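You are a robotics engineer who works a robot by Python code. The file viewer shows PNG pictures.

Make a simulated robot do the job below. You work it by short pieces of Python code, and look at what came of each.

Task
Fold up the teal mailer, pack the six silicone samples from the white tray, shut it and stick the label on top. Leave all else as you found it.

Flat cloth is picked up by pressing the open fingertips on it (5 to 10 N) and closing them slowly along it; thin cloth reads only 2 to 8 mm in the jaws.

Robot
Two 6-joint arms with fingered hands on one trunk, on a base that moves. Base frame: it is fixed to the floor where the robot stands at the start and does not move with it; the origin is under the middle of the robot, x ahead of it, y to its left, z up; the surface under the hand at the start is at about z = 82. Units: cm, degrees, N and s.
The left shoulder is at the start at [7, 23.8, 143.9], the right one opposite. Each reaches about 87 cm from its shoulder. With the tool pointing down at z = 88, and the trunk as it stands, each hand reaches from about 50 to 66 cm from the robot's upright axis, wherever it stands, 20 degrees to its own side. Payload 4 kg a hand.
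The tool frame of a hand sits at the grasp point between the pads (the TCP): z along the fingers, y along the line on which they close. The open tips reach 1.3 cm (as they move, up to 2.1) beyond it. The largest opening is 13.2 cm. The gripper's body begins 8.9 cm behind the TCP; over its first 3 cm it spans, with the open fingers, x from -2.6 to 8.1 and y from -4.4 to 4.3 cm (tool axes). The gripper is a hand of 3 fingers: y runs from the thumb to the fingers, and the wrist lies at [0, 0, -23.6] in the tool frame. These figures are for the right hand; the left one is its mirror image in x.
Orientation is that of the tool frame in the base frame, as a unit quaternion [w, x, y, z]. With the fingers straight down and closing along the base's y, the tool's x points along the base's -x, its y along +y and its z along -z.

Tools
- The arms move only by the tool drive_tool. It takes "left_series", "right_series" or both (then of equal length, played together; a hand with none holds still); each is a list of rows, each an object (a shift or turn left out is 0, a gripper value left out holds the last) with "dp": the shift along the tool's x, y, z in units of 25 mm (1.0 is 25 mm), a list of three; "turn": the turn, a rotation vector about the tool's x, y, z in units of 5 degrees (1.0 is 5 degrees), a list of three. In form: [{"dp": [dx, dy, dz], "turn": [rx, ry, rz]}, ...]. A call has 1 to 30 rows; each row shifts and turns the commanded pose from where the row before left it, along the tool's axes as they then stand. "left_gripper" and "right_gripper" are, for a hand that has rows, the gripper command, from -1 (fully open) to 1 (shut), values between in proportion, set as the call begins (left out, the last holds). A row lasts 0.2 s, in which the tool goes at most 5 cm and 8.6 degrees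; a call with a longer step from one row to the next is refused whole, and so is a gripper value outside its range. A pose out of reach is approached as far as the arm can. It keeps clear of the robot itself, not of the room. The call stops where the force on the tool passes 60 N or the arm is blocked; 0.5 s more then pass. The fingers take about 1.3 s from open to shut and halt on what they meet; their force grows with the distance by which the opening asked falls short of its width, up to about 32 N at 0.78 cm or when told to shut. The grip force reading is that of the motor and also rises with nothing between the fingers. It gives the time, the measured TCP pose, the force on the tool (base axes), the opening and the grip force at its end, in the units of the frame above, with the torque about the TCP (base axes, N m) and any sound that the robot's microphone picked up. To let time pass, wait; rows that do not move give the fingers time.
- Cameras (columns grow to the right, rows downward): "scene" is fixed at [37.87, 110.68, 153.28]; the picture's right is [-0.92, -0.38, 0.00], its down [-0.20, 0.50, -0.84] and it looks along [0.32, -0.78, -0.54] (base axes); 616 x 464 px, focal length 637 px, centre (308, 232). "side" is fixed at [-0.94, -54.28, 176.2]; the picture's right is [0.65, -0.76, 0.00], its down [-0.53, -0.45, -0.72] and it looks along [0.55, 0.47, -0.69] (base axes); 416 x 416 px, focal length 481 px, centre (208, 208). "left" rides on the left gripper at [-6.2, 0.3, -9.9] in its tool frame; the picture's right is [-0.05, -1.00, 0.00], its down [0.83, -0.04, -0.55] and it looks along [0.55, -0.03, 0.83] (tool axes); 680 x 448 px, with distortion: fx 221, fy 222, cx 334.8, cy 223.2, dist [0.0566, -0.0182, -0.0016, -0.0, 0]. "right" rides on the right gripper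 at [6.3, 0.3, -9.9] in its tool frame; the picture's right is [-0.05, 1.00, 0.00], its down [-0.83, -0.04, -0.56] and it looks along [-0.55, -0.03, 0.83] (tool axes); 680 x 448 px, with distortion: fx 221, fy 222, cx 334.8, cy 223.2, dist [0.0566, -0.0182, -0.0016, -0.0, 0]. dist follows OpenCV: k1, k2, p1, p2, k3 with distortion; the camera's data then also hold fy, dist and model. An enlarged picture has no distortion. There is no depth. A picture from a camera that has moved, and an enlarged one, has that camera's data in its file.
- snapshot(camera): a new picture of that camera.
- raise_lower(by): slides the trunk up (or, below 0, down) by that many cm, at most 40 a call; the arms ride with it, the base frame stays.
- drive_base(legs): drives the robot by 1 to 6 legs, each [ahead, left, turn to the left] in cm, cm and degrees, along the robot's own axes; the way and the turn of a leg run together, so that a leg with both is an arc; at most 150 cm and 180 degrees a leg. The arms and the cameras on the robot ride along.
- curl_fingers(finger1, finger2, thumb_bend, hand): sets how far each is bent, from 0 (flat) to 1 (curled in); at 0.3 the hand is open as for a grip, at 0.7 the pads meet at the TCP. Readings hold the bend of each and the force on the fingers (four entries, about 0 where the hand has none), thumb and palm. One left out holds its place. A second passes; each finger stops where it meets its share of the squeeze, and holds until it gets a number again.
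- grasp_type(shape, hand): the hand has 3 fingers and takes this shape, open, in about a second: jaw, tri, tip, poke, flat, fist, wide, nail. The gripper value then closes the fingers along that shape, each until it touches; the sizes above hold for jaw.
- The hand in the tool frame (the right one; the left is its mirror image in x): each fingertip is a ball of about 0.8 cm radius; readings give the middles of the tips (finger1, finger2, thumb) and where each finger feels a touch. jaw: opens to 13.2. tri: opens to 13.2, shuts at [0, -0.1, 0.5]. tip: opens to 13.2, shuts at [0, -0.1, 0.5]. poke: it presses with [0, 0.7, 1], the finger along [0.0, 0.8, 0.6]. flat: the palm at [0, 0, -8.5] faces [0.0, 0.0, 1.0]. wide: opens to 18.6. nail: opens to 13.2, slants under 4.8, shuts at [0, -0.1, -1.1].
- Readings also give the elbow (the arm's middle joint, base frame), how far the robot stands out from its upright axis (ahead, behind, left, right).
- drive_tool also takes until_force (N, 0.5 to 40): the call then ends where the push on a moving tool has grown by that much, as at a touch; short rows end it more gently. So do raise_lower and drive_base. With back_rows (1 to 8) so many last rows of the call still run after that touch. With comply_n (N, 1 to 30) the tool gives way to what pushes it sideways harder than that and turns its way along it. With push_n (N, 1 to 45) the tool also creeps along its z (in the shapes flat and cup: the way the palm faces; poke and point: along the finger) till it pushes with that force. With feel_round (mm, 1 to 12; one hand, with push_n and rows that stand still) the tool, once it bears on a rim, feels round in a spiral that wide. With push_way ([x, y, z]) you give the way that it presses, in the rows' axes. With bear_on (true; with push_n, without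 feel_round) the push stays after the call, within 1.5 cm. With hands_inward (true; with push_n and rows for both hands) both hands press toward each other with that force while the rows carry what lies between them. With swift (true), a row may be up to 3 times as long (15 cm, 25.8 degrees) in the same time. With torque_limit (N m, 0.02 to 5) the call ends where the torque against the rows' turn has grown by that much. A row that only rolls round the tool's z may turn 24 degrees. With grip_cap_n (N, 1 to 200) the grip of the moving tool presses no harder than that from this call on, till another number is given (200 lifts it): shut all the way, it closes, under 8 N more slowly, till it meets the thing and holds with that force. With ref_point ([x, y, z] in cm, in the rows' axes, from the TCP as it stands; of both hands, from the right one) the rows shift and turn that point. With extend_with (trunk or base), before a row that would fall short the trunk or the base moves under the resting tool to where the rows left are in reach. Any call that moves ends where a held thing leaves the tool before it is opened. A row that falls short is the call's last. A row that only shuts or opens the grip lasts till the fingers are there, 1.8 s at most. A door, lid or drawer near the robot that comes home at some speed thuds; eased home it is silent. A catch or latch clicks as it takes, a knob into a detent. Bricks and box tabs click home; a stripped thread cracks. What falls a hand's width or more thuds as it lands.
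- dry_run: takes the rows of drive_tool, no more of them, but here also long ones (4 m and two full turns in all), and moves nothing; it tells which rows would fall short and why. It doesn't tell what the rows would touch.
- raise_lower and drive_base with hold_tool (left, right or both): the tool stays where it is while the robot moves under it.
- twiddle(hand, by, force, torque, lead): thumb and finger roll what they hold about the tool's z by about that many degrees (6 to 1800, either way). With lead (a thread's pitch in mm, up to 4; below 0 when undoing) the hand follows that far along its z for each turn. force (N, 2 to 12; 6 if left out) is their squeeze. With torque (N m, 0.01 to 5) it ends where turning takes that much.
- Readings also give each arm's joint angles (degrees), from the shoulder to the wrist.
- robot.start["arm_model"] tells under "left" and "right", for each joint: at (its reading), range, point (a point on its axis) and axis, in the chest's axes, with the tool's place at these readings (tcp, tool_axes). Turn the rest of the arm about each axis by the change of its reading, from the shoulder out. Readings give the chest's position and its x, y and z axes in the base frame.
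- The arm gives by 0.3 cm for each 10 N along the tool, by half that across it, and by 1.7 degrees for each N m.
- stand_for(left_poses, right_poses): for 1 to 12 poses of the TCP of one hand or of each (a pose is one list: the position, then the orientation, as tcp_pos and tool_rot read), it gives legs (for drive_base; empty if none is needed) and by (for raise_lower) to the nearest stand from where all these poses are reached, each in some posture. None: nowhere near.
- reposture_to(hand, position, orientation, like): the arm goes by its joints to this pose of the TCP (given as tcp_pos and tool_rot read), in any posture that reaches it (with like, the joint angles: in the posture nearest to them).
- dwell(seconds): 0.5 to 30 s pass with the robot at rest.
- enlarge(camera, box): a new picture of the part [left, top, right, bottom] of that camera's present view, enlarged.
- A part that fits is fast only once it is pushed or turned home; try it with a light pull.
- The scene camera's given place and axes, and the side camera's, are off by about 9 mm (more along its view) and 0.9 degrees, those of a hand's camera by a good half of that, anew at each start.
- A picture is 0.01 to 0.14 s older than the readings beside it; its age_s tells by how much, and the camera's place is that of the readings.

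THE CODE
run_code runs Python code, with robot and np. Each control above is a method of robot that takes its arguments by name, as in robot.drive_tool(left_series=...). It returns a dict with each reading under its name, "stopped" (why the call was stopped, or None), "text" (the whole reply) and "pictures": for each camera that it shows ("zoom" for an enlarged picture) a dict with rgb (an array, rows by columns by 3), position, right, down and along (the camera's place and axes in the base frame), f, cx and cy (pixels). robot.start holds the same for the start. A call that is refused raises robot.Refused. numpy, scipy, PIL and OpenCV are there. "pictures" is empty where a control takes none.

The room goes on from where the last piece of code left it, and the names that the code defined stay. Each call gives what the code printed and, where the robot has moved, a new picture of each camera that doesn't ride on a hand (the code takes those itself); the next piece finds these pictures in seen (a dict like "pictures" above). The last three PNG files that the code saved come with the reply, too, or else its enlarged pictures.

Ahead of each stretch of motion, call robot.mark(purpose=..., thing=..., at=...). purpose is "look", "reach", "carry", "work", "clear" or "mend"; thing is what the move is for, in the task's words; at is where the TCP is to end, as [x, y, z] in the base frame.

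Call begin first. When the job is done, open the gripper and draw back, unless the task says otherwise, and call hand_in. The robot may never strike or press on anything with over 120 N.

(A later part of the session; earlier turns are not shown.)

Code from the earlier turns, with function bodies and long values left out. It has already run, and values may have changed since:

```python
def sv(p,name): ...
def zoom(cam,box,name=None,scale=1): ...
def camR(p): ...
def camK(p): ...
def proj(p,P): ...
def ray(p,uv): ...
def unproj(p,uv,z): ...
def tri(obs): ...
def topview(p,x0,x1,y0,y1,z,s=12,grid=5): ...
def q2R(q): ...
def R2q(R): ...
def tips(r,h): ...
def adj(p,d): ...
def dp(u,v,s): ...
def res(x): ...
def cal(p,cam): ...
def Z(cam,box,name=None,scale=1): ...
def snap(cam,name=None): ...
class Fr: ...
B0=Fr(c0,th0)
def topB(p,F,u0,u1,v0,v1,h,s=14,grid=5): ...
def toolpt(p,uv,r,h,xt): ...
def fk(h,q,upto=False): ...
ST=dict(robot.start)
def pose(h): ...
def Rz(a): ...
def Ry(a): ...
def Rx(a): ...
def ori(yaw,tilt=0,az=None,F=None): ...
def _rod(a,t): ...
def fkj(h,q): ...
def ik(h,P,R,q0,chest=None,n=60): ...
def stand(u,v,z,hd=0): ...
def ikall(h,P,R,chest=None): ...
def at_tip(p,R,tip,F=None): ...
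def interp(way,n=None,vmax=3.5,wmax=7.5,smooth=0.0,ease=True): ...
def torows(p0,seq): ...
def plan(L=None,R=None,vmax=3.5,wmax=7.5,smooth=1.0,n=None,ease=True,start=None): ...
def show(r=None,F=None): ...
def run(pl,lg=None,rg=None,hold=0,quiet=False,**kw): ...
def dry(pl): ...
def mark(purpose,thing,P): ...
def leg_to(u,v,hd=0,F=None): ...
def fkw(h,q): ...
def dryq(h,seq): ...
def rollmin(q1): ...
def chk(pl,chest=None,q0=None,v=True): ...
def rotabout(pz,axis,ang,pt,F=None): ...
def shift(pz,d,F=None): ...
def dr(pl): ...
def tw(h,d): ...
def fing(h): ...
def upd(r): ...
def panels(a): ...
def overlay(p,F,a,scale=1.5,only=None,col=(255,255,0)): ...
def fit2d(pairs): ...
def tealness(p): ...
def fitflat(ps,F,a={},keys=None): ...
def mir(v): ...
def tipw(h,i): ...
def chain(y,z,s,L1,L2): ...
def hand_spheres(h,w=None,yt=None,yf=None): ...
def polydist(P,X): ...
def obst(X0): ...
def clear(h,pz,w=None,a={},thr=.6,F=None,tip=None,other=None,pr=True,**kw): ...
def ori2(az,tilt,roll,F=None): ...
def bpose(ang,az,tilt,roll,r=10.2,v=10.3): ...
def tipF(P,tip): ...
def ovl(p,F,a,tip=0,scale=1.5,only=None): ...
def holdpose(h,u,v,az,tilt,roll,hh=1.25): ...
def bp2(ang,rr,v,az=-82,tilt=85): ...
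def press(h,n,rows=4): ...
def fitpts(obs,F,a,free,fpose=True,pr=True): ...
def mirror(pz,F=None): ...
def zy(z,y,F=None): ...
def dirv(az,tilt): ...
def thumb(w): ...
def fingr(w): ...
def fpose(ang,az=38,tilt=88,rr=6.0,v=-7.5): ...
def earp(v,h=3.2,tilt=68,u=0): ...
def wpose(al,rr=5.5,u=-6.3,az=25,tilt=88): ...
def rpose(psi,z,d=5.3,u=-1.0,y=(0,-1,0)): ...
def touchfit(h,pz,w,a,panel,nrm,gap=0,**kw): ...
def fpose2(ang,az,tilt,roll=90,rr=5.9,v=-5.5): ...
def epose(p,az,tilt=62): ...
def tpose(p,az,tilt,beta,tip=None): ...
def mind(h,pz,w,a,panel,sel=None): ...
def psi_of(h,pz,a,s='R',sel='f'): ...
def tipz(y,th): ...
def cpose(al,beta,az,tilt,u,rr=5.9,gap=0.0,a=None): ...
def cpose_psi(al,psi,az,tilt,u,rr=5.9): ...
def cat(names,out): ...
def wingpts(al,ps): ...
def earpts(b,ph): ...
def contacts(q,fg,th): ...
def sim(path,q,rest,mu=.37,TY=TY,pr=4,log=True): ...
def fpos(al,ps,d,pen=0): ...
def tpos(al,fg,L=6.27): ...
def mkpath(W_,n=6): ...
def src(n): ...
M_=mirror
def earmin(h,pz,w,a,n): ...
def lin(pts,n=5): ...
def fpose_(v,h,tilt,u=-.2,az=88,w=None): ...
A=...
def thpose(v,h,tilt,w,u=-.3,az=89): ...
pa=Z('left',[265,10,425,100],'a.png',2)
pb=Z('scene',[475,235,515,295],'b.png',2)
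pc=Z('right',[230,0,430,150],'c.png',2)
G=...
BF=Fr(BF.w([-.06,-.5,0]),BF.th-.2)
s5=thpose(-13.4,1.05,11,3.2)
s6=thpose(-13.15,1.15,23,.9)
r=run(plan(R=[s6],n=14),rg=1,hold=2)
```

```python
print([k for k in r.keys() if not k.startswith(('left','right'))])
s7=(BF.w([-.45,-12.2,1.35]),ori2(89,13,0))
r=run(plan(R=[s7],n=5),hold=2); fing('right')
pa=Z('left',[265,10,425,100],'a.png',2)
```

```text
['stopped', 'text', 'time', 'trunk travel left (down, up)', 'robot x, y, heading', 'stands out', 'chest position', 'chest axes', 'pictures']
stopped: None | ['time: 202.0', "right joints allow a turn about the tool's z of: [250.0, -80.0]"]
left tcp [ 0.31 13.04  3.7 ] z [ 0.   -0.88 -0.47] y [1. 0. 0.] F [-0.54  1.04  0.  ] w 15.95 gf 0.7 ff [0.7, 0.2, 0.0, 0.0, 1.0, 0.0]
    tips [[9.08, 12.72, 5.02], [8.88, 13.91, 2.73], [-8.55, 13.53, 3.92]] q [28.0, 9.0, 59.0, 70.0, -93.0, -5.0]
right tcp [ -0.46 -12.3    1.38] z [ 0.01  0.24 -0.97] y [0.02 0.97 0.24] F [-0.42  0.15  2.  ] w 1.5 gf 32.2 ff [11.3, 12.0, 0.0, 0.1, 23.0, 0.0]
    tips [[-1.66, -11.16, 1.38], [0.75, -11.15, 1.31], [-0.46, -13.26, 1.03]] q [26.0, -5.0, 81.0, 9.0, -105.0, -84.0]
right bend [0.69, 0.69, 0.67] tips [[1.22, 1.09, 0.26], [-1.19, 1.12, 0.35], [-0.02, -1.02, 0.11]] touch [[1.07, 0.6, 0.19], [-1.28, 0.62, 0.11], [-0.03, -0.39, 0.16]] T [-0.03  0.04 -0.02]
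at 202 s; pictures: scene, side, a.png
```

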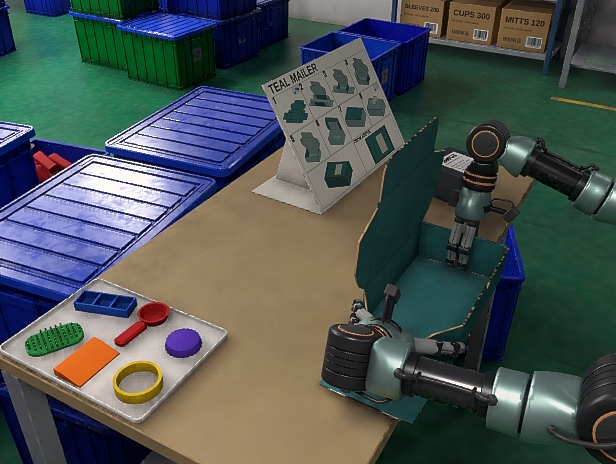

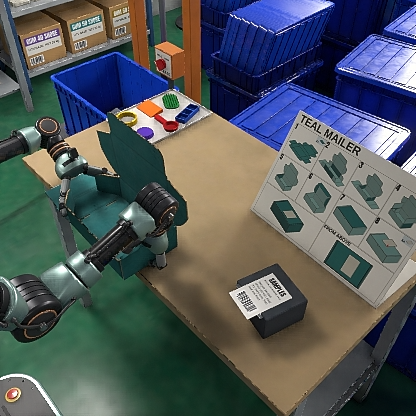

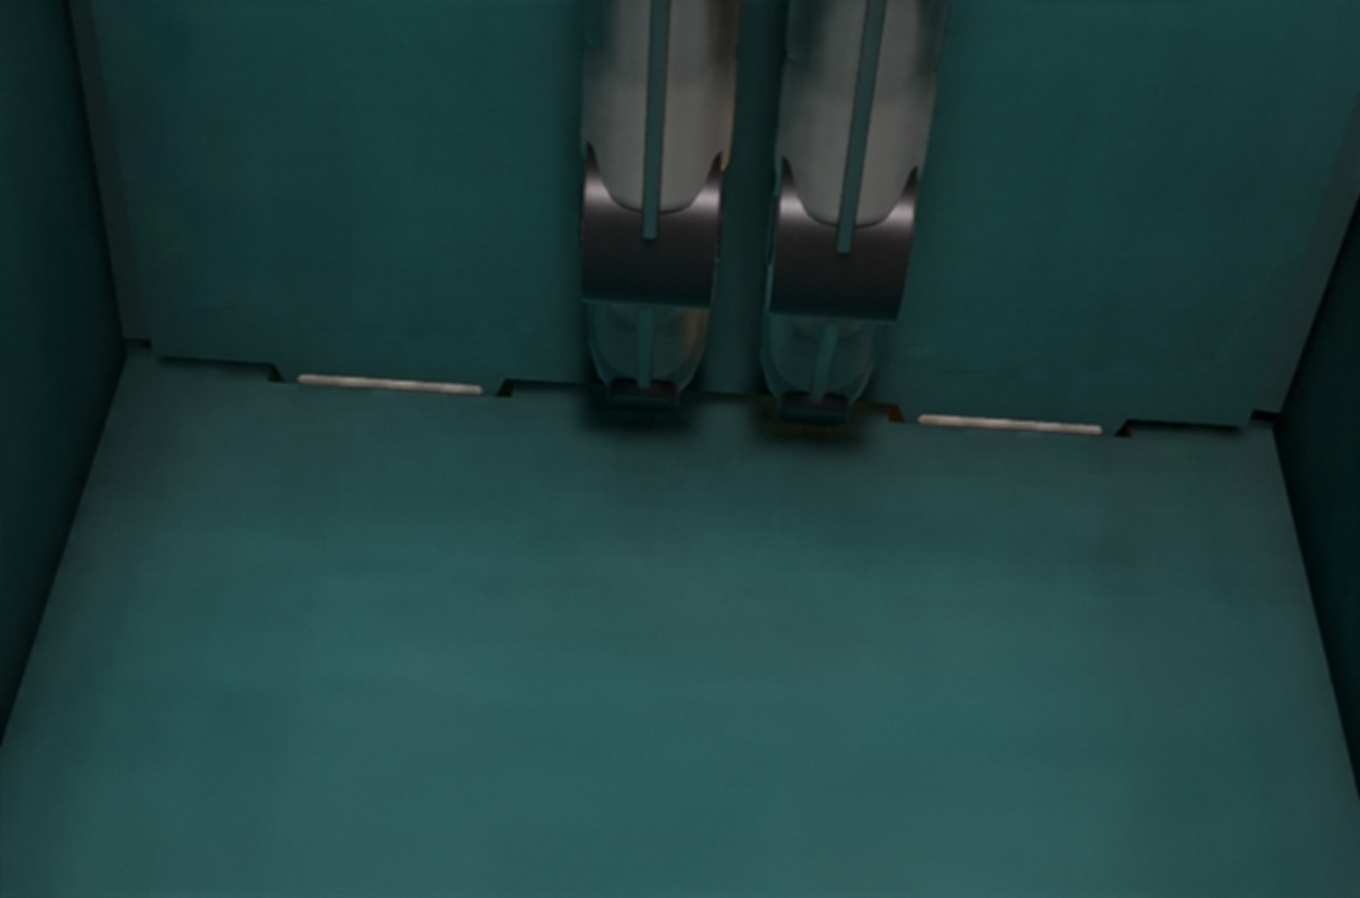

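```python
KN=set(r.keys())|{'left_mean force','right_mean force',"left joints allow a turn about the tool's z of","right joints allow a turn about the tool's z of"}
_upd=upd
def upd(r):
    for k in r:
        if k not in KN: print('  !! new key',k,r[k])
    for l in r['text'].split('\n'):
        if any(w in l.lower() for w in('click','sound','heard','thud')): print('  !!',l)
    return _upd(r)
print(sorted(KN))
up=(BF.w([-.4,-12.2,7.0]),ori2(89,15,0)); t1=fpose_(-10.9,9.7,20,w=2.4,u=-.3); t2=fpose_(-11.75,9.3,21,w=2.4,u=-.3)
pl=plan(R=[up,t1,t2],vmax=1.8,smooth=.6); chk(pl)
mark('work','teal mailer: right inner wall tabs',t2[0])
r=run({'right':[pose('right')]*2+pl['right']},rg=1-2*2.4/18.6); fing('right')
pa=Z('left',[265,10,425,100],'a.png',1); p2=Z('scene',[380,200,540,320],'b.png',2)
```

```text
['chest axes', 'chest position', "left joints allow a turn about the tool's z of", 'left_bend', 'left_elbow', 'left_finger forces', 'left_fingertips', 'left_grasp_force', 'left_gripper_width', 'left_joint angles', 'left_mean force', 'left_shape', 'left_tcp_pos', 'left_tool_rot', 'left_torque', 'left_touch', 'left_wrist_force', 'pictures', "right joints allow a turn about the tool's z of", 'right_bend', 'right_elbow', 'right_finger forces', 'right_fingertips', 'right_grasp_force', 'right_gripper_width', 'right_joint angles', 'right_mean force', 'right_shape', 'right_tcp_pos', 'right_tool_rot', 'right_torque', 'right_touch', 'right_wrist_force', 'robot x, y, heading', 'stands out', 'stopped', 'text', 'time', 'trunk travel left (down, up)']
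right rows 7 bad [] rollmargin 6.9 maxstep 6 end [  29.    2.   88.   25. -114.  -78.] min [  26.   -5.   81.   10. -115.  -84.] max [  29.    2.   88.   25. -106.  -78.]
  !! new key heard click, click
  !! heard: click, click
stopped: None | ['time: 204.8', "right joints allow a turn about the tool's z of: [250.0, -90.0]", 'heard: click, click']
left tcp [ 0.34 13.01  3.7 ] z [ 0.   -0.89 -0.47] y [1. 0. 0.] F [-0.15  0.38  0.3 ] w 15.94 gf 0.7 ff [0.5, 0.1, 0.0, 0.1, 0.6, 0.0]
    tips [[9.1, 12.68, 5.01], [8.91, 13.86, 2.72], [-8.53, 13.5, 3.93]] q [28.0, 9.0, 59.0, 70.0, -93.0, -5.0]
right tcp [ -0.38 -13.74   9.1 ] z [ 0.01  0.36 -0.93] y [0.03 0.93 0.36] F [ 0.78  0.2  -0.4 ] w 2.32 gf 0.1 ff [0.0, 0.0, 0.0, 0.0, 0.0, 0.1]
    tips [[-1.5, -11.62, 9.29], [0.9, -11.73, 9.37], [-0.49, -15.57, 8.02]] q [29.0, 1.0, 89.0, 24.0, -114.0, -78.0]
right bend [0.63, 0.63, 0.63] tips [[1.2, 2.01, 0.56], [-1.21, 2.02, 0.48], [0.04, -2.1, 0.36]] touch None T [ 0.01 -0.03 -0.01]
at 205 s; pictures: scene, side, a.png, b.png
```

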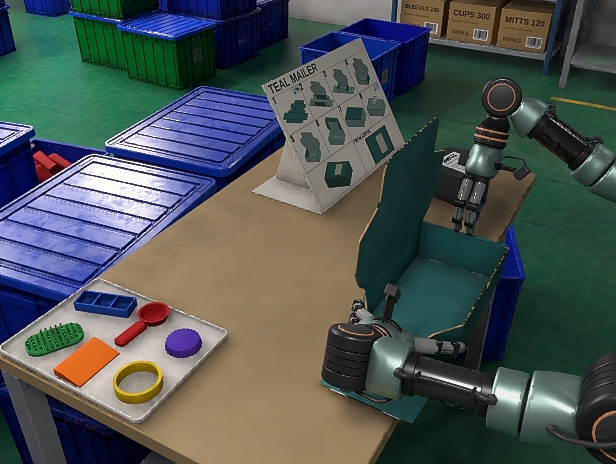

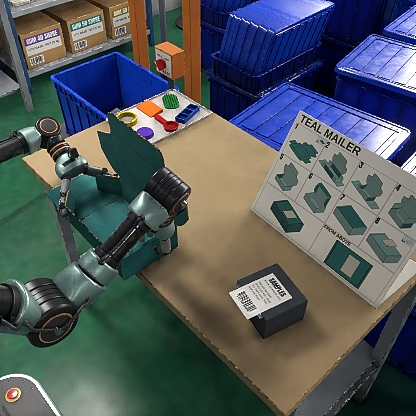

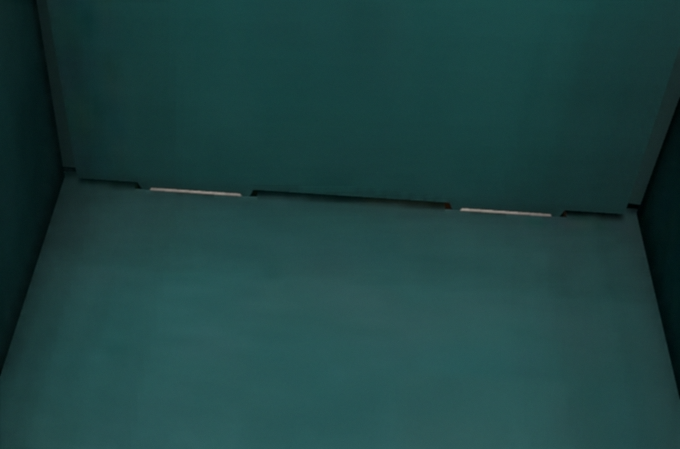

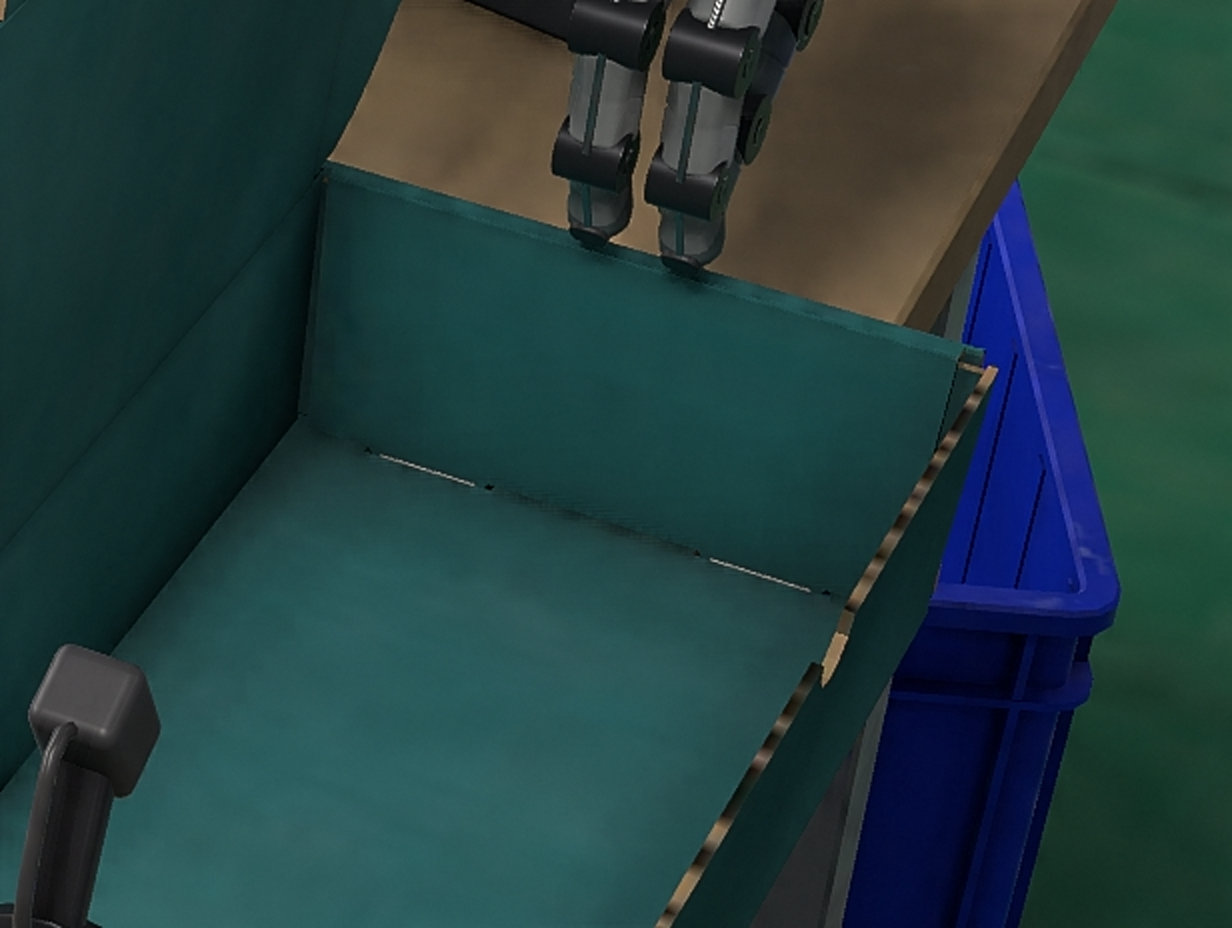

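```python
KN.add('heard')
r=run(plan(R=[shift(pose('right'),[0,-.15,-.55])],n=1),quiet=True)
r=press('right',22,rows=3); show(r); fing('right')
pa=Z('left',[265,10,425,100],'a.png',1)
e=M_(earp(-16.0,4.2,60,.15))
mark('work','teal mailer: left ears',M_(earp(-11.6,4.3,60,0))[0])
r=run(plan(L=[e],n=6),lg=0.03,hold=10,grip_cap_n=200); fing('left')
pL=snap('left','l.png')
```

```text
!! new key right_still pressing with 22
stopped: None | ['time: 206.6', "right joints allow a turn about the tool's z of: [250.0, -90.0]"]
left tcp [ 0.24 13.13  3.73] z [ 0.   -0.89 -0.47] y [1.   0.   0.01] F [-0.36  0.46 -0.9 ] w 16.04 gf 0.3 ff [0.5, 0.1, 0.0, 0.1, 0.5, 0.1]
    tips [[8.99, 12.91, 5.04], [8.81, 14.0, 2.77], [-8.65, 13.48, 3.82]] q [28.0, 9.0, 59.0, 70.0, -92.0, -5.0]
right tcp [ -0.1  -13.86   7.99] z [ 0.02  0.37 -0.93] y [0.03 0.93 0.37] F [-0.46 -1.07 15.3 ] w 2.54 gf 0.0 ff [6.1, 8.5, 0.0, 0.1, 0.1, 0.0]
    tips [[-1.23, -11.63, 8.33], [1.16, -11.81, 8.35], [-0.2, -15.67, 6.88]] q [28.0, 2.0, 87.0, 26.0, -112.0, -78.0]
right bend [0.62, 0.62, 0.63] tips [[1.2, 2.16, 0.49], [-1.2, 2.07, 0.45], [0.04, -2.1, 0.36]] touch [[1.16, 1.73, 0.87], [-1.17, 1.82, 0.97], None] T [ 0.29 -0.    0.  ]
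  !! new key right_still pressing with 22
stopped: None | ['time: 210.6', "left joints allow a turn about the tool's z of: [160.0, -170.0]"]
left tcp [ 0.43 15.74  4.16] z [-0.01 -0.86 -0.5 ] y [ 1.   -0.   -0.01] F [-0.67 -0.29 -0.8 ] w 11.43 gf 4.3 ff [0.4, 0.1, 0.0, 0.0, 0.5, 0.0]
    tips [[7.12, 14.58, 4.81], [6.18, 15.74, 2.8], [-5.98, 15.31, 3.84]] q [28.0, 12.0, 60.0, 70.0, -95.0, -4.0]
right tcp [ -0.29 -13.78   5.69] z [ 0.01  0.36 -0.93] y [0.03 0.93 0.36] F [ 0.03 -0.2   0.1 ] w 2.31 gf 0.1 ff [0.0, 0.0, 0.0, 0.0, 0.0, 0.1]
    tips [[-1.41, -11.76, 5.87], [0.99, -11.76, 5.9], [-0.39, -15.61, 4.6]] q [27.0, 1.0, 85.0, 24.0, -110.0, -80.0]
left bend [0.35, 0.4, 0.35] tips [[-1.17, 6.69, 0.64], [1.16, 5.76, 0.65], [0.08, -6.4, 0.57]] touch [[-1.37, 6.02, 1.0], None, [-0.32, -5.65, 0.93]] T [-0.03 -0.    0.  ]
at 211 s; pictures: scene, side, a.png, l.png
```

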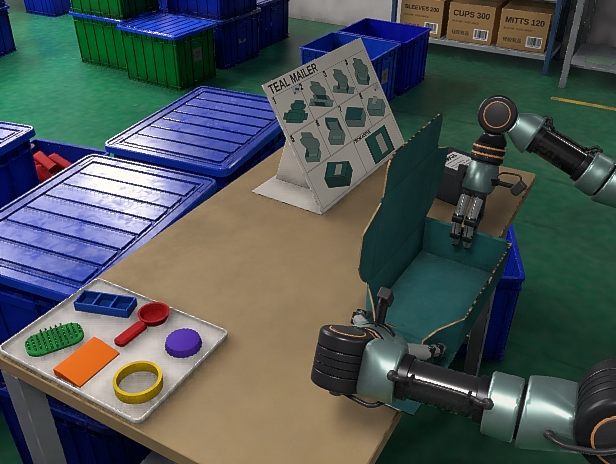

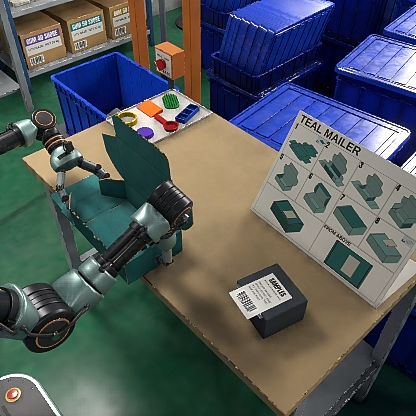

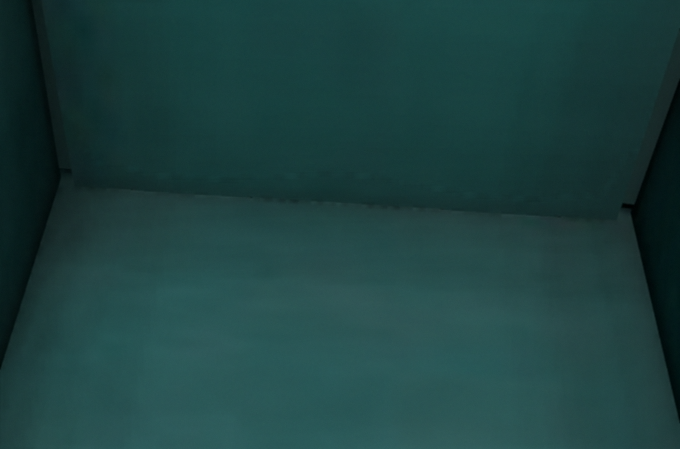

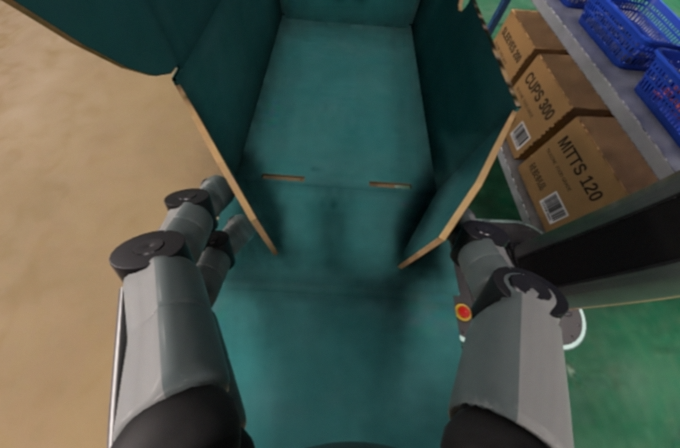

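```python
KN|={'right_still pressing with','left_still pressing with'}
p2=Z('scene',[280,200,540,430]); pa=Z('left',[200,0,520,290])
sv(ovl(pa,Fr(BF.w([0,-1.1,0]),BF.th),{**A,'wR':90,'rR':90,'iR':90,'f':87,'b':90,'feL':40,'beL':40},scale=2),'a.png')
sv(ovl(p2,Fr(BF.w([0,-1.1,0]),BF.th),{**A,'wR':90,'rR':90,'iR':90,'f':87,'b':90,'feL':40,'beL':40},scale=2),'b.png')
```

```text
at 213 s; pictures: a.png, b.png
```

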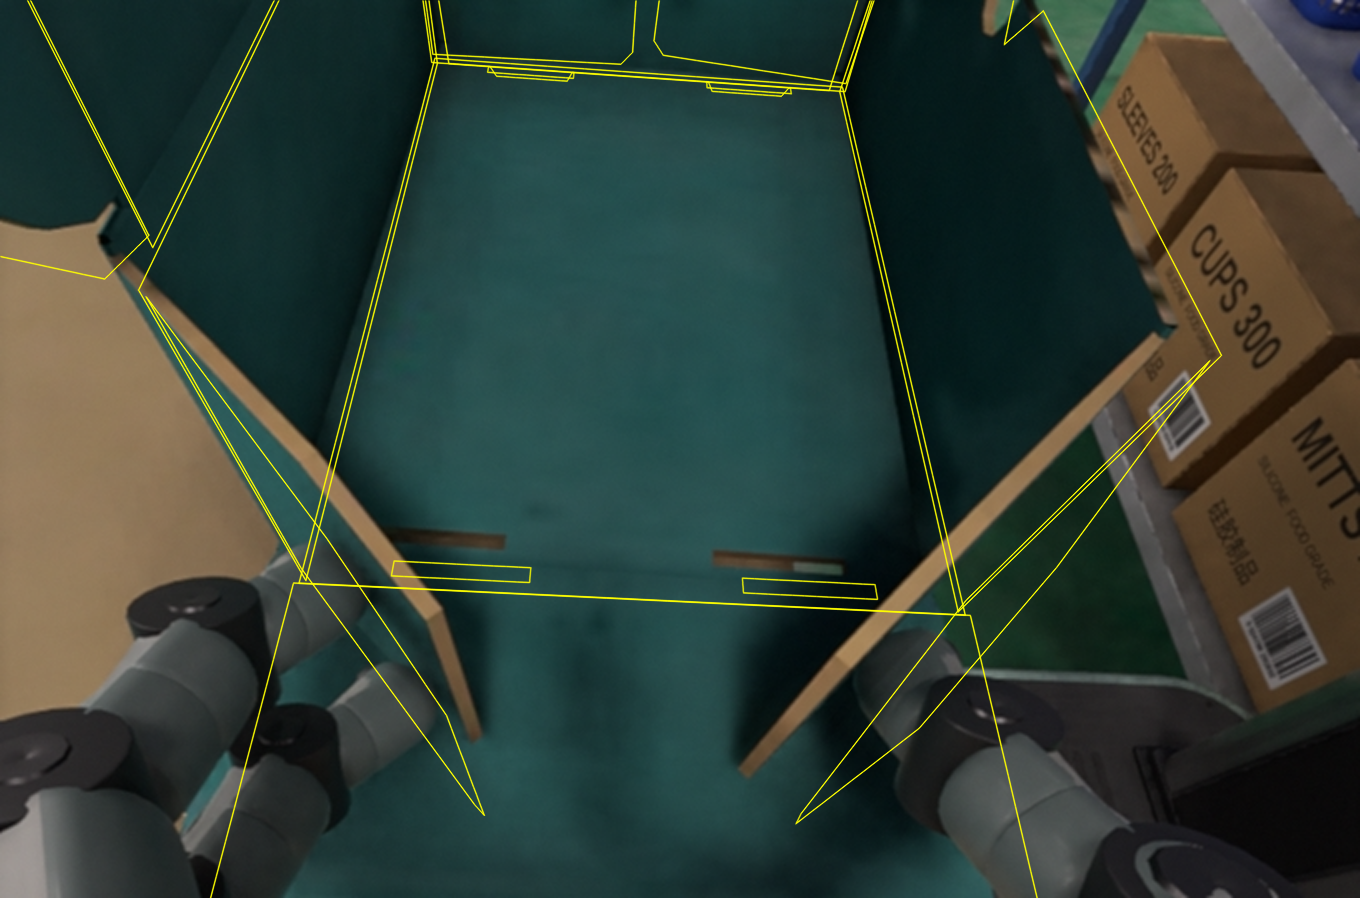

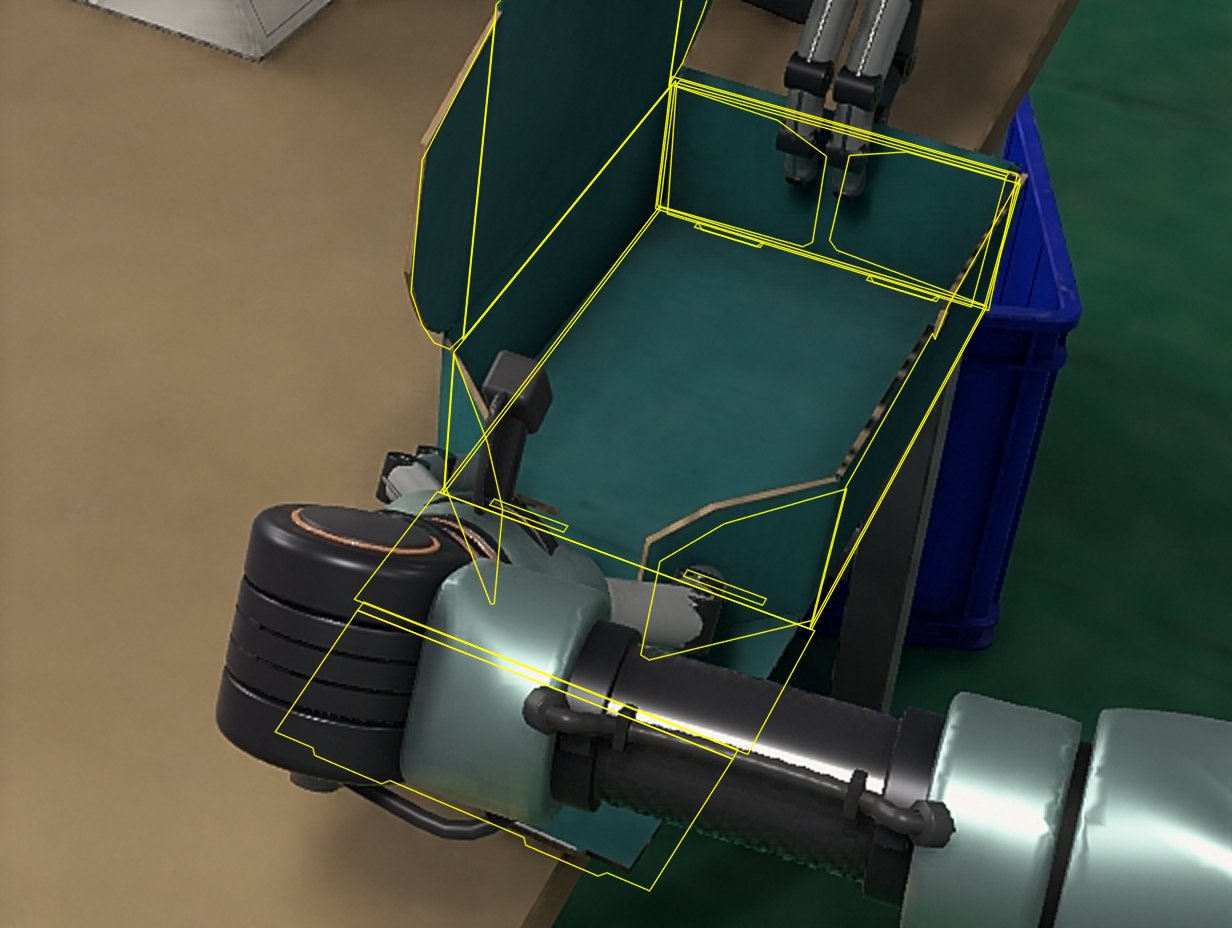

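```python
A.update({'wR':90,'rR':90,'iR':90,'feR':90,'beR':90})
BF,A=fitpts([(pa,2,'s1L',0,506,535),(pa,2,'s2L',0,713,550),(pa,2,'s2L',1,843,559),(pa,2,'b',2,103,240),(pa,2,'f',5,1172,327),(pa,2,'feL',3,843,665),(pa,2,'beL',3,436,610),(pa,2,'feL',2,745,772),(pa,2,'beL',2,476,738),
 (p2,2,'iL',1,628,868),(p2,2,'f',1,1025,175),(p2,2,'f',5,838,478),(p2,2,'dfL',5,422,142),(p2,2,'dfL',4,407,275),(p2,2,'wR',1,1018,163),(p2,2,'wR',2,680,68)],Fr(BF.w([0,-1.5,0]),BF.th),{**A,'f':87,'b':90,'feL':40,'beL':40},['f','b','feL','beL'])
UE=-19.1-B0.l(BF.c)[0]; print('UE',UE,'robot',BF.l([*ST['robot x, y, heading'][:2],82]))
holdR=holdpose('right',1.2,-1.0,90,25,0)
clear('right',holdR,0,{**A,'wL':90,'rL':90,'iL':0},thr=3)
pl=plan(R=[shift(pose('right'),[0,.3,4.5]),shift(holdR,[0,-3.5,9.3]),shift(holdR,[0,0,3]),shift(holdR,[0,0,.3])],smooth=1,vmax=2.6); chk(pl); dr(pl)
for i,pz in enumerate(pl['right']):
    o=clear('right',pz,max(0,2.3-.4*i),A,pr=False,thr=.5)
    if o: print(i,o)
```

```text
centre [-14.77  -5.23] dth -2.0 {'f': 85.8, 'b': 89.4, 'feL': 41.6, 'beL': 46.4} res [ -1.   0.  -1.   0.   0.   1.   5.  -0.  -1.  -1.   3.  -4.   2.   5.  -2.   2.   3.   3.  -2.  -3.   1.  -3.  -2.  -6. -14.  -5.  -8.  -6.   2.
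   4.  -1.  -2.]
UE -4.328251832414264 robot [-55.67   2.51   0.  ]
    {'base': ('thtip', -0.3), 'b': ('palm', 2.9), 'lid': ('wrist', -0.1), 'tuck': ('wrist', -0.1), 'iL': ('f22', 2.5), 'beR': ('palm', 2.7), 'dfR': ('wrist', -0.1), 'wR': ('palm', 2.6), 'rR': ('palm', 2.2), 'iR': ('palm', 2.3), 'table': ('thtip', 0.0)}
right rows 10 bad [] rollmargin 3.0 maxstep 4 end [ 32. -10.  67.  17. -96. -81.] min [  28.  -10.   67.   16. -115.  -81.] max [ 34.   1.  87.  24. -96. -76.]
dry {}
0 {'feR': ('thtip', 0.5), 'wR': ('thtip', 0.2)}
1 {'wR': ('thtip', -0.1), 'rR': ('thtip', -0.1), 'iR': ('thtip', 0.2)}
4 {'lid': ('sbox', 0.3), 'dfR': ('sbox', 0.3)}
5 {'lid': ('sbox', -0.0)}
6 {'lid': ('sbox', -0.0), 'tuck': ('wrist', 0.2)}
7 {'lid': ('sbox', 0.0), 'tuck': ('wrist', -0.1)}
8 {'lid': ('wrist', -0.1), 'tuck': ('wrist', -0.1), 'dfR': ('wrist', -0.0)}
9 {'base': ('thtip', -0.0), 'lid': ('wrist', -0.1), 'tuck': ('wrist', -0.1), 'dfR': ('wrist', -0.1), 'table': ('thtip', 0.3)}
at 213 s; pictures: scene, side
```

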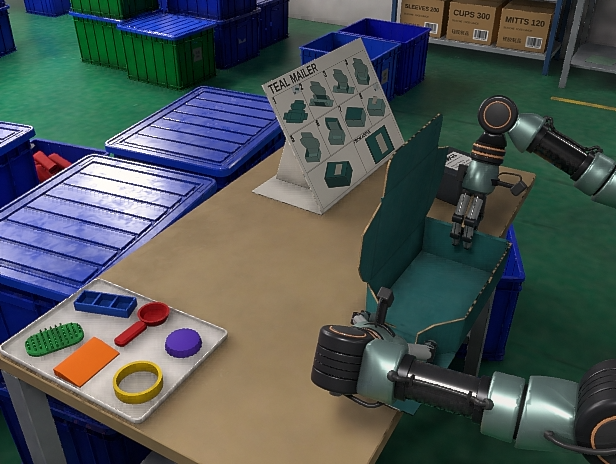

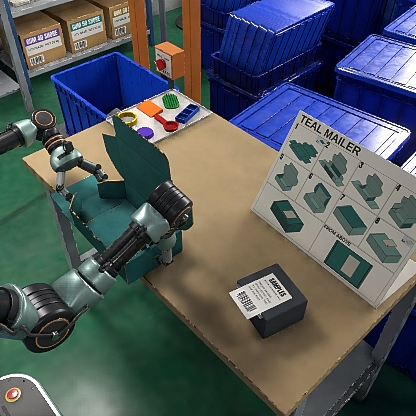

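```python
r=run(plan(R=[(BF.w([-.3,-12.15,5.4]),ori2(90,18,0))],n=3),rg=1,hold=2); fing('left')
BT=Fr(B0.w([-15.3,-.6,0]),B0.th+.7)
def carry(pz,F0,F1): Q=F1.R@F0.R.T; return F1.c+Q@(pz[0]-F0.c),Q@pz[1]
tr=carry(pose('right'),BF,BT); B1=BF; BF=BT
Rl=M_((BF.c,ori2(86,60,90)))[1]; tl=(at_tip([-5.3,10.3,4.1],Rl,thumb(9),BF),Rl)
print(BF.l(tl[0]+np.array([[-1.2,5.3,.56],[1.2,5.3,.56],thumb(9)])@tl[1].T).round(1).tolist())
pl=plan(L=[tl],R=[tr],vmax=.8); chk(pl)
mark('work','teal mailer: left ears',tl[0])
r=run(pl,hold=1); fing('left')
pL=snap('left'); a_={**A,'feL':135,'beL':135}; sv(ovl(pL,BF,a_),'l.png'); p2=Z('scene',[280,200,540,430]); sv(ovl(p2,BF,a_,scale=2),'b.png')
```

```text
stopped: None | ['time: 214.3', "right joints allow a turn about the tool's z of: [250.0, -90.0]"]
left tcp [-0.45 17.72  4.13] z [ 0.02 -0.86 -0.5 ] y [ 1.    0.03 -0.  ] F [ 0.31 -0.05  0.7 ] w 7.71 gf 0.2 ff [0.8, 0.1, 0.0, 0.0, 0.8, 0.0]
    tips [[4.52, 16.69, 4.82], [3.65, 17.98, 2.82], [-5.29, 17.23, 3.99]] q [28.0, 12.0, 60.0, 70.0, -95.0, -4.0]
right tcp [ -0.24 -12.27   5.35] z [ 0.    0.31 -0.95] y [0.   0.95 0.31] F [-0.25 -0.34 -0.1 ] w 0.74 gf 32.0 ff [12.6, 13.7, 0.0, 0.1, 27.0, 0.1]
    tips [[-1.4, -11.46, 5.2], [0.91, -11.45, 4.99], [-0.25, -13.49, 4.62]] q [27.0, 0.0, 85.0, 19.0, -110.0, -81.0]
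left bend [0.45, 0.5, 0.47] tips [[-1.19, 4.94, 0.64], [1.2, 4.11, 0.51], [-0.05, -4.85, 0.4]] touch [[-1.41, 4.46, 0.95], None, [-0.28, -4.33, 0.81]] T [-0.01  0.02 -0.01]
[[5.4, 10.4, 5.1], [5.3, 11.6, 3.0], [-5.3, 10.3, 4.1]]
left rows 7 bad [] rollmargin 21.0 maxstep 2 end [ 23.  10.  68.  69. -90.   2.] min [ 23.  10.  59.  69. -94.  -5.] max [ 29.  11.  68.  70. -90.   2.]
right rows 7 bad [] rollmargin 5.2 maxstep 1 end [  28.   -7.   82.   12. -109.  -83.] min [  27.   -7.   82.   12. -110.  -83.] max [  28.   -1.   84.   18. -109.  -82.]
stopped: None | ['time: 216.1', "left joints allow a turn about the tool's z of: [170.0, -170.0]", "right joints allow a turn about the tool's z of: [250.0, -80.0]"]
left tcp [-0.12 11.43  4.25] z [ 0.05 -0.86 -0.51] y [ 1.    0.06 -0.  ] F [-0.5   1.75  0.7 ] w 8.85 gf 0.3 ff [1.4, 0.0, 0.1, 0.1, 1.1, 0.0]
    tips [[5.08, 10.7, 5.03], [5.08, 11.92, 2.86], [-5.41, 10.71, 3.97]] q [22.0, 10.0, 70.0, 69.0, -90.0, 3.0]
right tcp [ -0.28 -12.47   5.35] z [ 0.    0.3  -0.95] y [-0.    0.95  0.3 ] F [-0.22 -2.54 -0.4 ] w 0.8 gf 32.3 ff [13.5, 14.4, 0.0, 0.0, 30.3, 0.1]
    tips [[-1.44, -11.67, 5.19], [0.87, -11.65, 4.99], [-0.29, -13.69, 4.63]] q [28.0, -7.0, 84.0, 13.0, -110.0, -84.0]
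left bend [0.43, 0.43, 0.44] tips [[-1.21, 5.14, 0.51], [1.28, 5.22, 0.56], [0.05, -5.33, 0.48]] touch [[-1.62, 5.52, 1.42], None, [-0.52, -5.89, 1.41]] T [ 0.   -0.01  0.01]
at 216 s; pictures: scene, side, l.png, b.png
```

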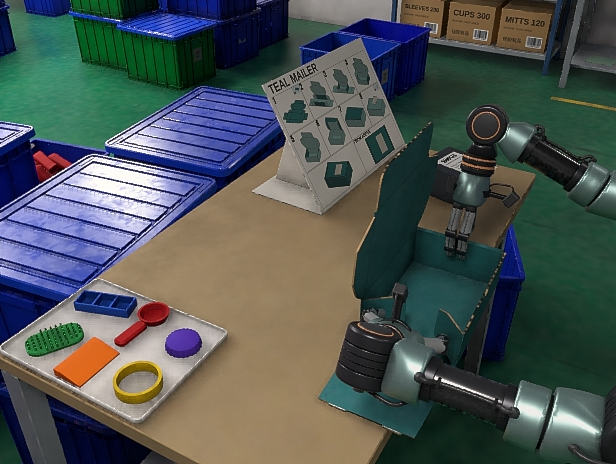

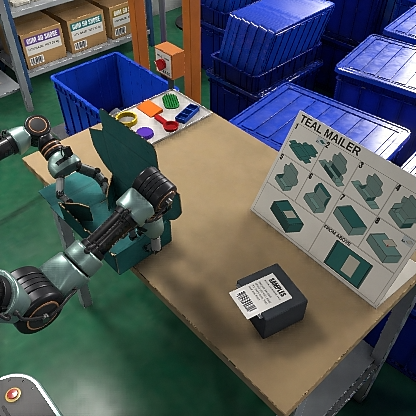

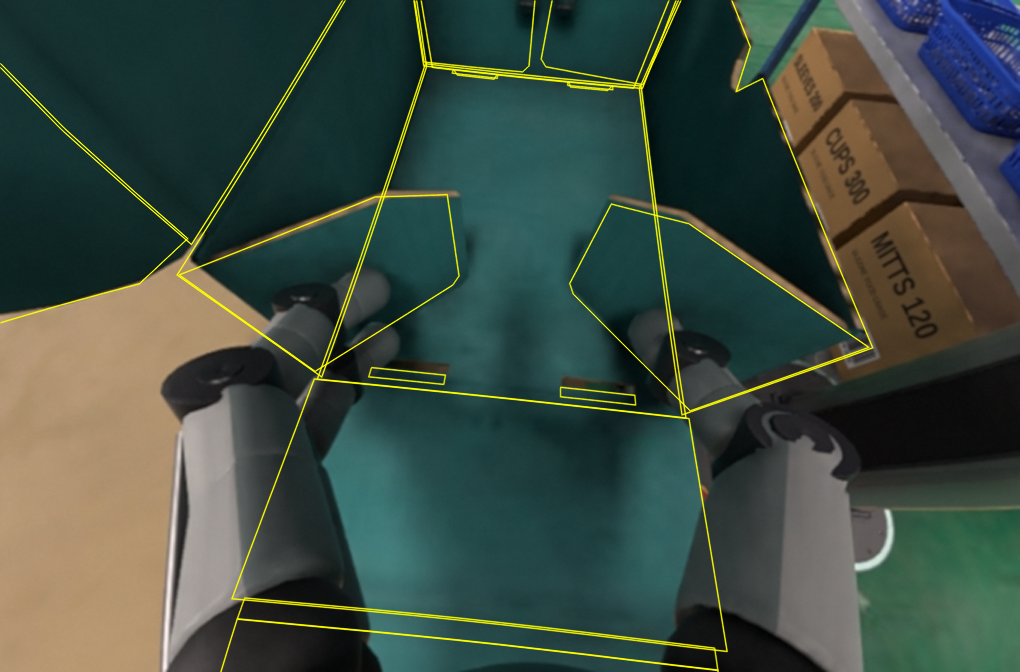

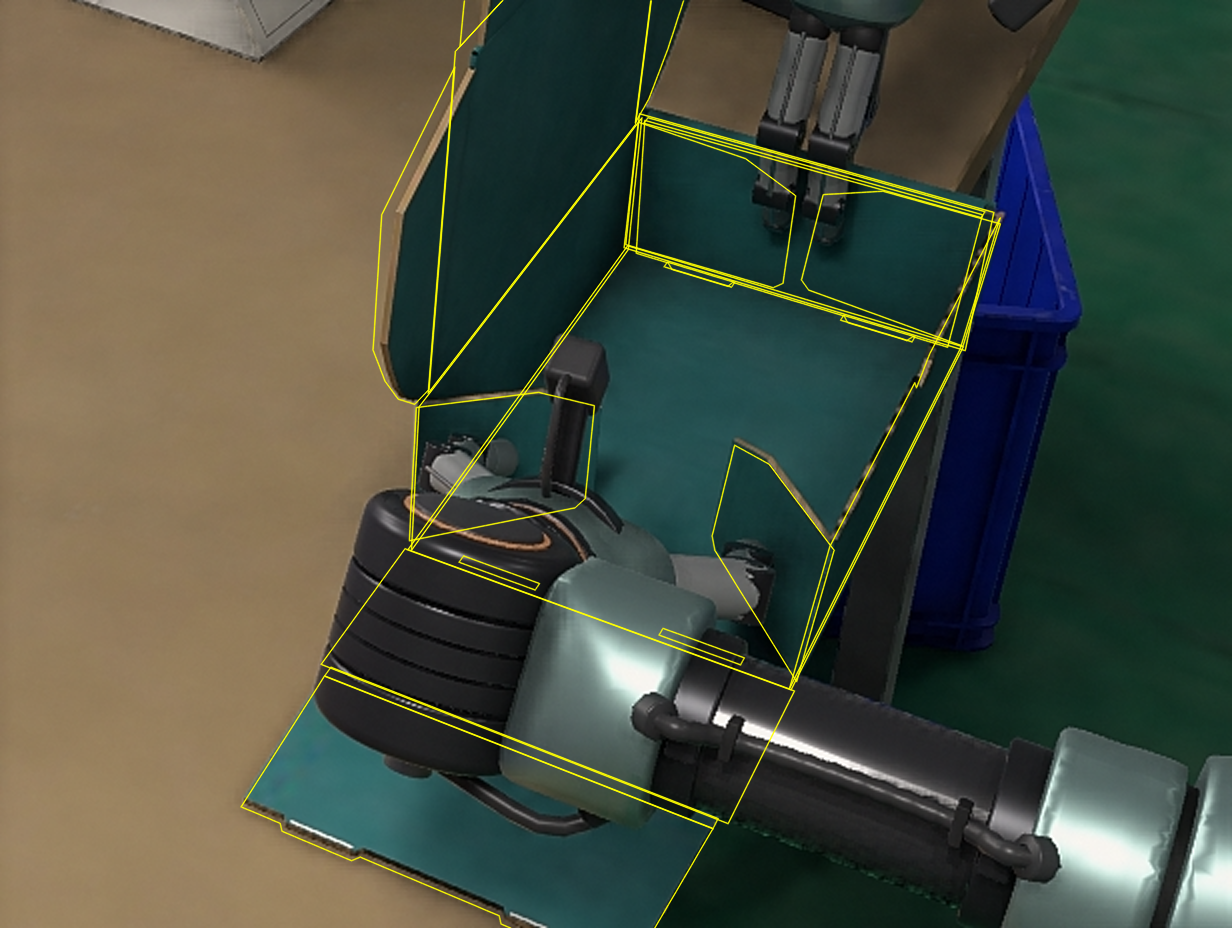

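```python
BF=Fr(BF.w([0,-.33,0]),BF.th)
r=run(plan(L=[shift(pose('left'),[0,-1.5,0])],n=4,ease=False),until_force=7); fing('left')
pL0=snap('left')
W=4.6
pfR=[tpose([u,v,hh],az,t,b) for u,v,hh,az,t,b in[(-7.0,-18.5,1.8,14,75,-50),(-6.9,-18.5,1.5,14,75,-30),(-6.8,-18.5,1.45,15,75,0),(-6.5,-18.3,1.45,16,75,25),(-6.3,-18.0,1.5,17,75,48),(-6.2,-17.8,1.55,18,75,68)]]
pfL=[M_(p) for p in pfR]; p_out=shift(pfL[0],[-4,.6,0])
A.update({'feL':70,'beL':70})
pl=plan(L=[shift(pose('left'),[-.3,7,.6]),shift(pose('left'),[-4,13,1]),M_((BF.w([-13,-25,4]),ori2(45,68,110))),p_out],smooth=1.5,vmax=3); q=chk(pl); dr(pl)
for i,pz in enumerate(pl['left']):
    for w in {W,9 if i<12 else W}:
        o=clear('left',pz,w,A,pr=False,thr=.8)
        if o: print(i,w,o)
chk(plan(L=pfL,start={'left':p_out},smooth=0),q0=q)
sv(ovl(pL0,BF,{**A,'feL':135,'beL':135}),'l.png')
```

```text
stopped: None | ['time: 217.3', "left joints allow a turn about the tool's z of: [170.0, -160.0]"]
left tcp [-0.09 10.1   4.41] z [ 0.06 -0.86 -0.51] y [ 1.    0.07 -0.  ] F [0.29 2.75 0.8 ] w 8.93 gf 0.6 ff [0.9, 0.0, 0.0, 0.0, 0.8, 0.0]
    tips [[5.11, 9.39, 5.19], [5.11, 10.61, 3.02], [-5.37, 9.42, 4.22]] q [22.0, 8.0, 71.0, 67.0, -90.0, 4.0]
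right tcp [ -0.27 -12.12   5.35] z [ 0.    0.3  -0.95] y [-0.01  0.95  0.3 ] F [ 0.72 -0.12 -0.5 ] w 0.8 gf 31.7 ff [14.0, 14.4, 0.1, 0.0, 29.9, 0.1]
    tips [[-1.43, -11.32, 5.19], [0.88, -11.29, 5.0], [-0.27, -13.33, 4.62]] q [28.0, -7.0, 84.0, 13.0, -110.0, -84.0]
left bend [0.43, 0.43, 0.43] tips [[-1.21, 5.14, 0.51], [1.28, 5.22, 0.56], [0.0, -5.31, 0.39]] touch [[-1.62, 6.0, 0.73], None, [-0.53, -5.73, 1.31]] T [0.04 0.   0.03]
left rows 20 bad [] rollmargin 12.1 maxstep 9 end [-33.   6. 106. 105. -11.  37.] min [-33.   6.  68.  69. -93.  -0.] max [ 23.  41. 109. 110. -11.  37.]
dry {}
0 9 {'feL': ('th2', -0.9), 'beL': ('f23', -1.0)}
0 4.6 {'feL': ('th2', -0.9), 'beL': ('f23', -0.9)}
1 9 {'feL': ('thtip', -0.4), 'beL': ('f1tip', -0.5)}
1 4.6 {'feL': ('thtip', -0.9), 'beL': ('f13', -0.8)}
10 9 {'iL': ('f2tip', 0.6)}
left rows 19 bad [] rollmargin 11.9 maxstep 10 end [-24.   4. 110.  58. -19. -35.] min [-30.   4. 102.  58. -19. -35.] max [-24.   7. 110.  98. -12.  51.]
at 217 s; pictures: scene, side, l.png
```

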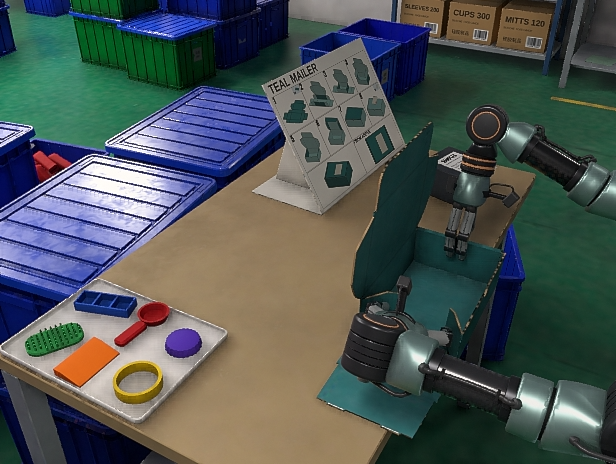

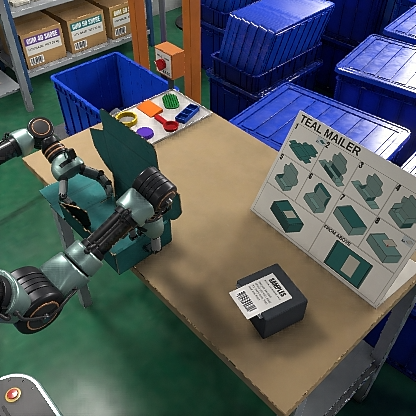

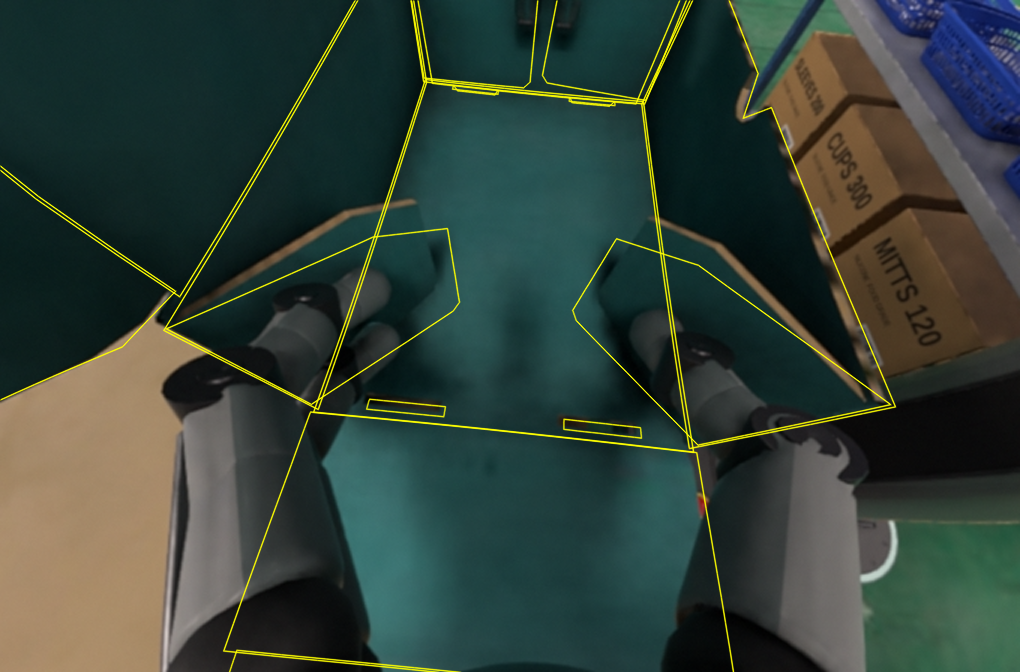

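```python
_,aa=fitpts([(pL0,1.5,'beL',4,340,214),(pL0,1.5,'beL',3,414,202),(pL0,1.5,'feL',4,722,246),(pL0,1.5,'feL',3,651,217),(pL0,1.5,'b',2,160,320),(pL0,1.5,'f',5,888,404)],BF,{**A,'feL':145,'beL':145},['f','b','feL','beL'],fpose=False)
holdR=holdpose('right',.8,-1.2,70,26,-15)
clear('right',holdR,0,{**A,'b':91,'wL':90,'rL':90,'iL':0},thr=3)
plR=[shift(pose('right'),[0,0,1]),shift(pose('right'),[-.3,.2,5.2]),shift(holdR,[0,-3.5,9.5]),shift(holdR,[0,0,3]),shift(holdR,[0,0,.3])]
pl=plan(R=plR,smooth=1,vmax=2.6); chk(pl); dr(pl)
for i,pz in enumerate(pl['right']):
    o=clear('right',pz,2.2,{**A,'b':91},pr=False,thr=.5)
    if o: print(i,o)
```

```text
centre [-15.3   -0.93] dth 0.7 {'f': 87.1, 'b': 88.7, 'feL': 149.6, 'beL': 147.7} res [ 5.  0. -1. -1. -0.  3.  1.  3. -1. 10. -0.  2.]
    {'base': ('thtip', -0.2), 'f': ('cam', 1.6), 'lid': ('sbox', 2.0), 'iL': ('f22', 2.9), 'feR': ('palm', 2.8), 'beR': ('palm', 2.8), 'wR': ('palm', 2.3), 'rR': ('palm', 2.0), 'iR': ('palm', 2.1), 'table': ('thtip', 0.2)}
right rows 10 bad [(2, 0.3)] rollmargin -5.9 maxstep 4 end [ 24. -17.  77.   8. -91. -79.] min [  24.  -17.   77.    8. -115.  -83.] max [ 30.  -7.  89.  13. -91. -76.]
dry {'right hand would fall short': 'row 3, 5, 6, 7, 8, 9, 10 (row 3: joint 5 at its end (1 is at the shoulder); short by 1.0 cm and 1.0 degrees; the last pose is in reach with the trunk moved by 15.0 cm; with extend_with the robot looks for a place from which the rows are in reach)'}
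1 {'wR': ('thtip', 0.5), 'rR': ('thtip', 0.4)}
9 {'base': ('thtip', -0.4), 'table': ('thtip', -0.0)}
at 217 s; pictures: scene, side
```

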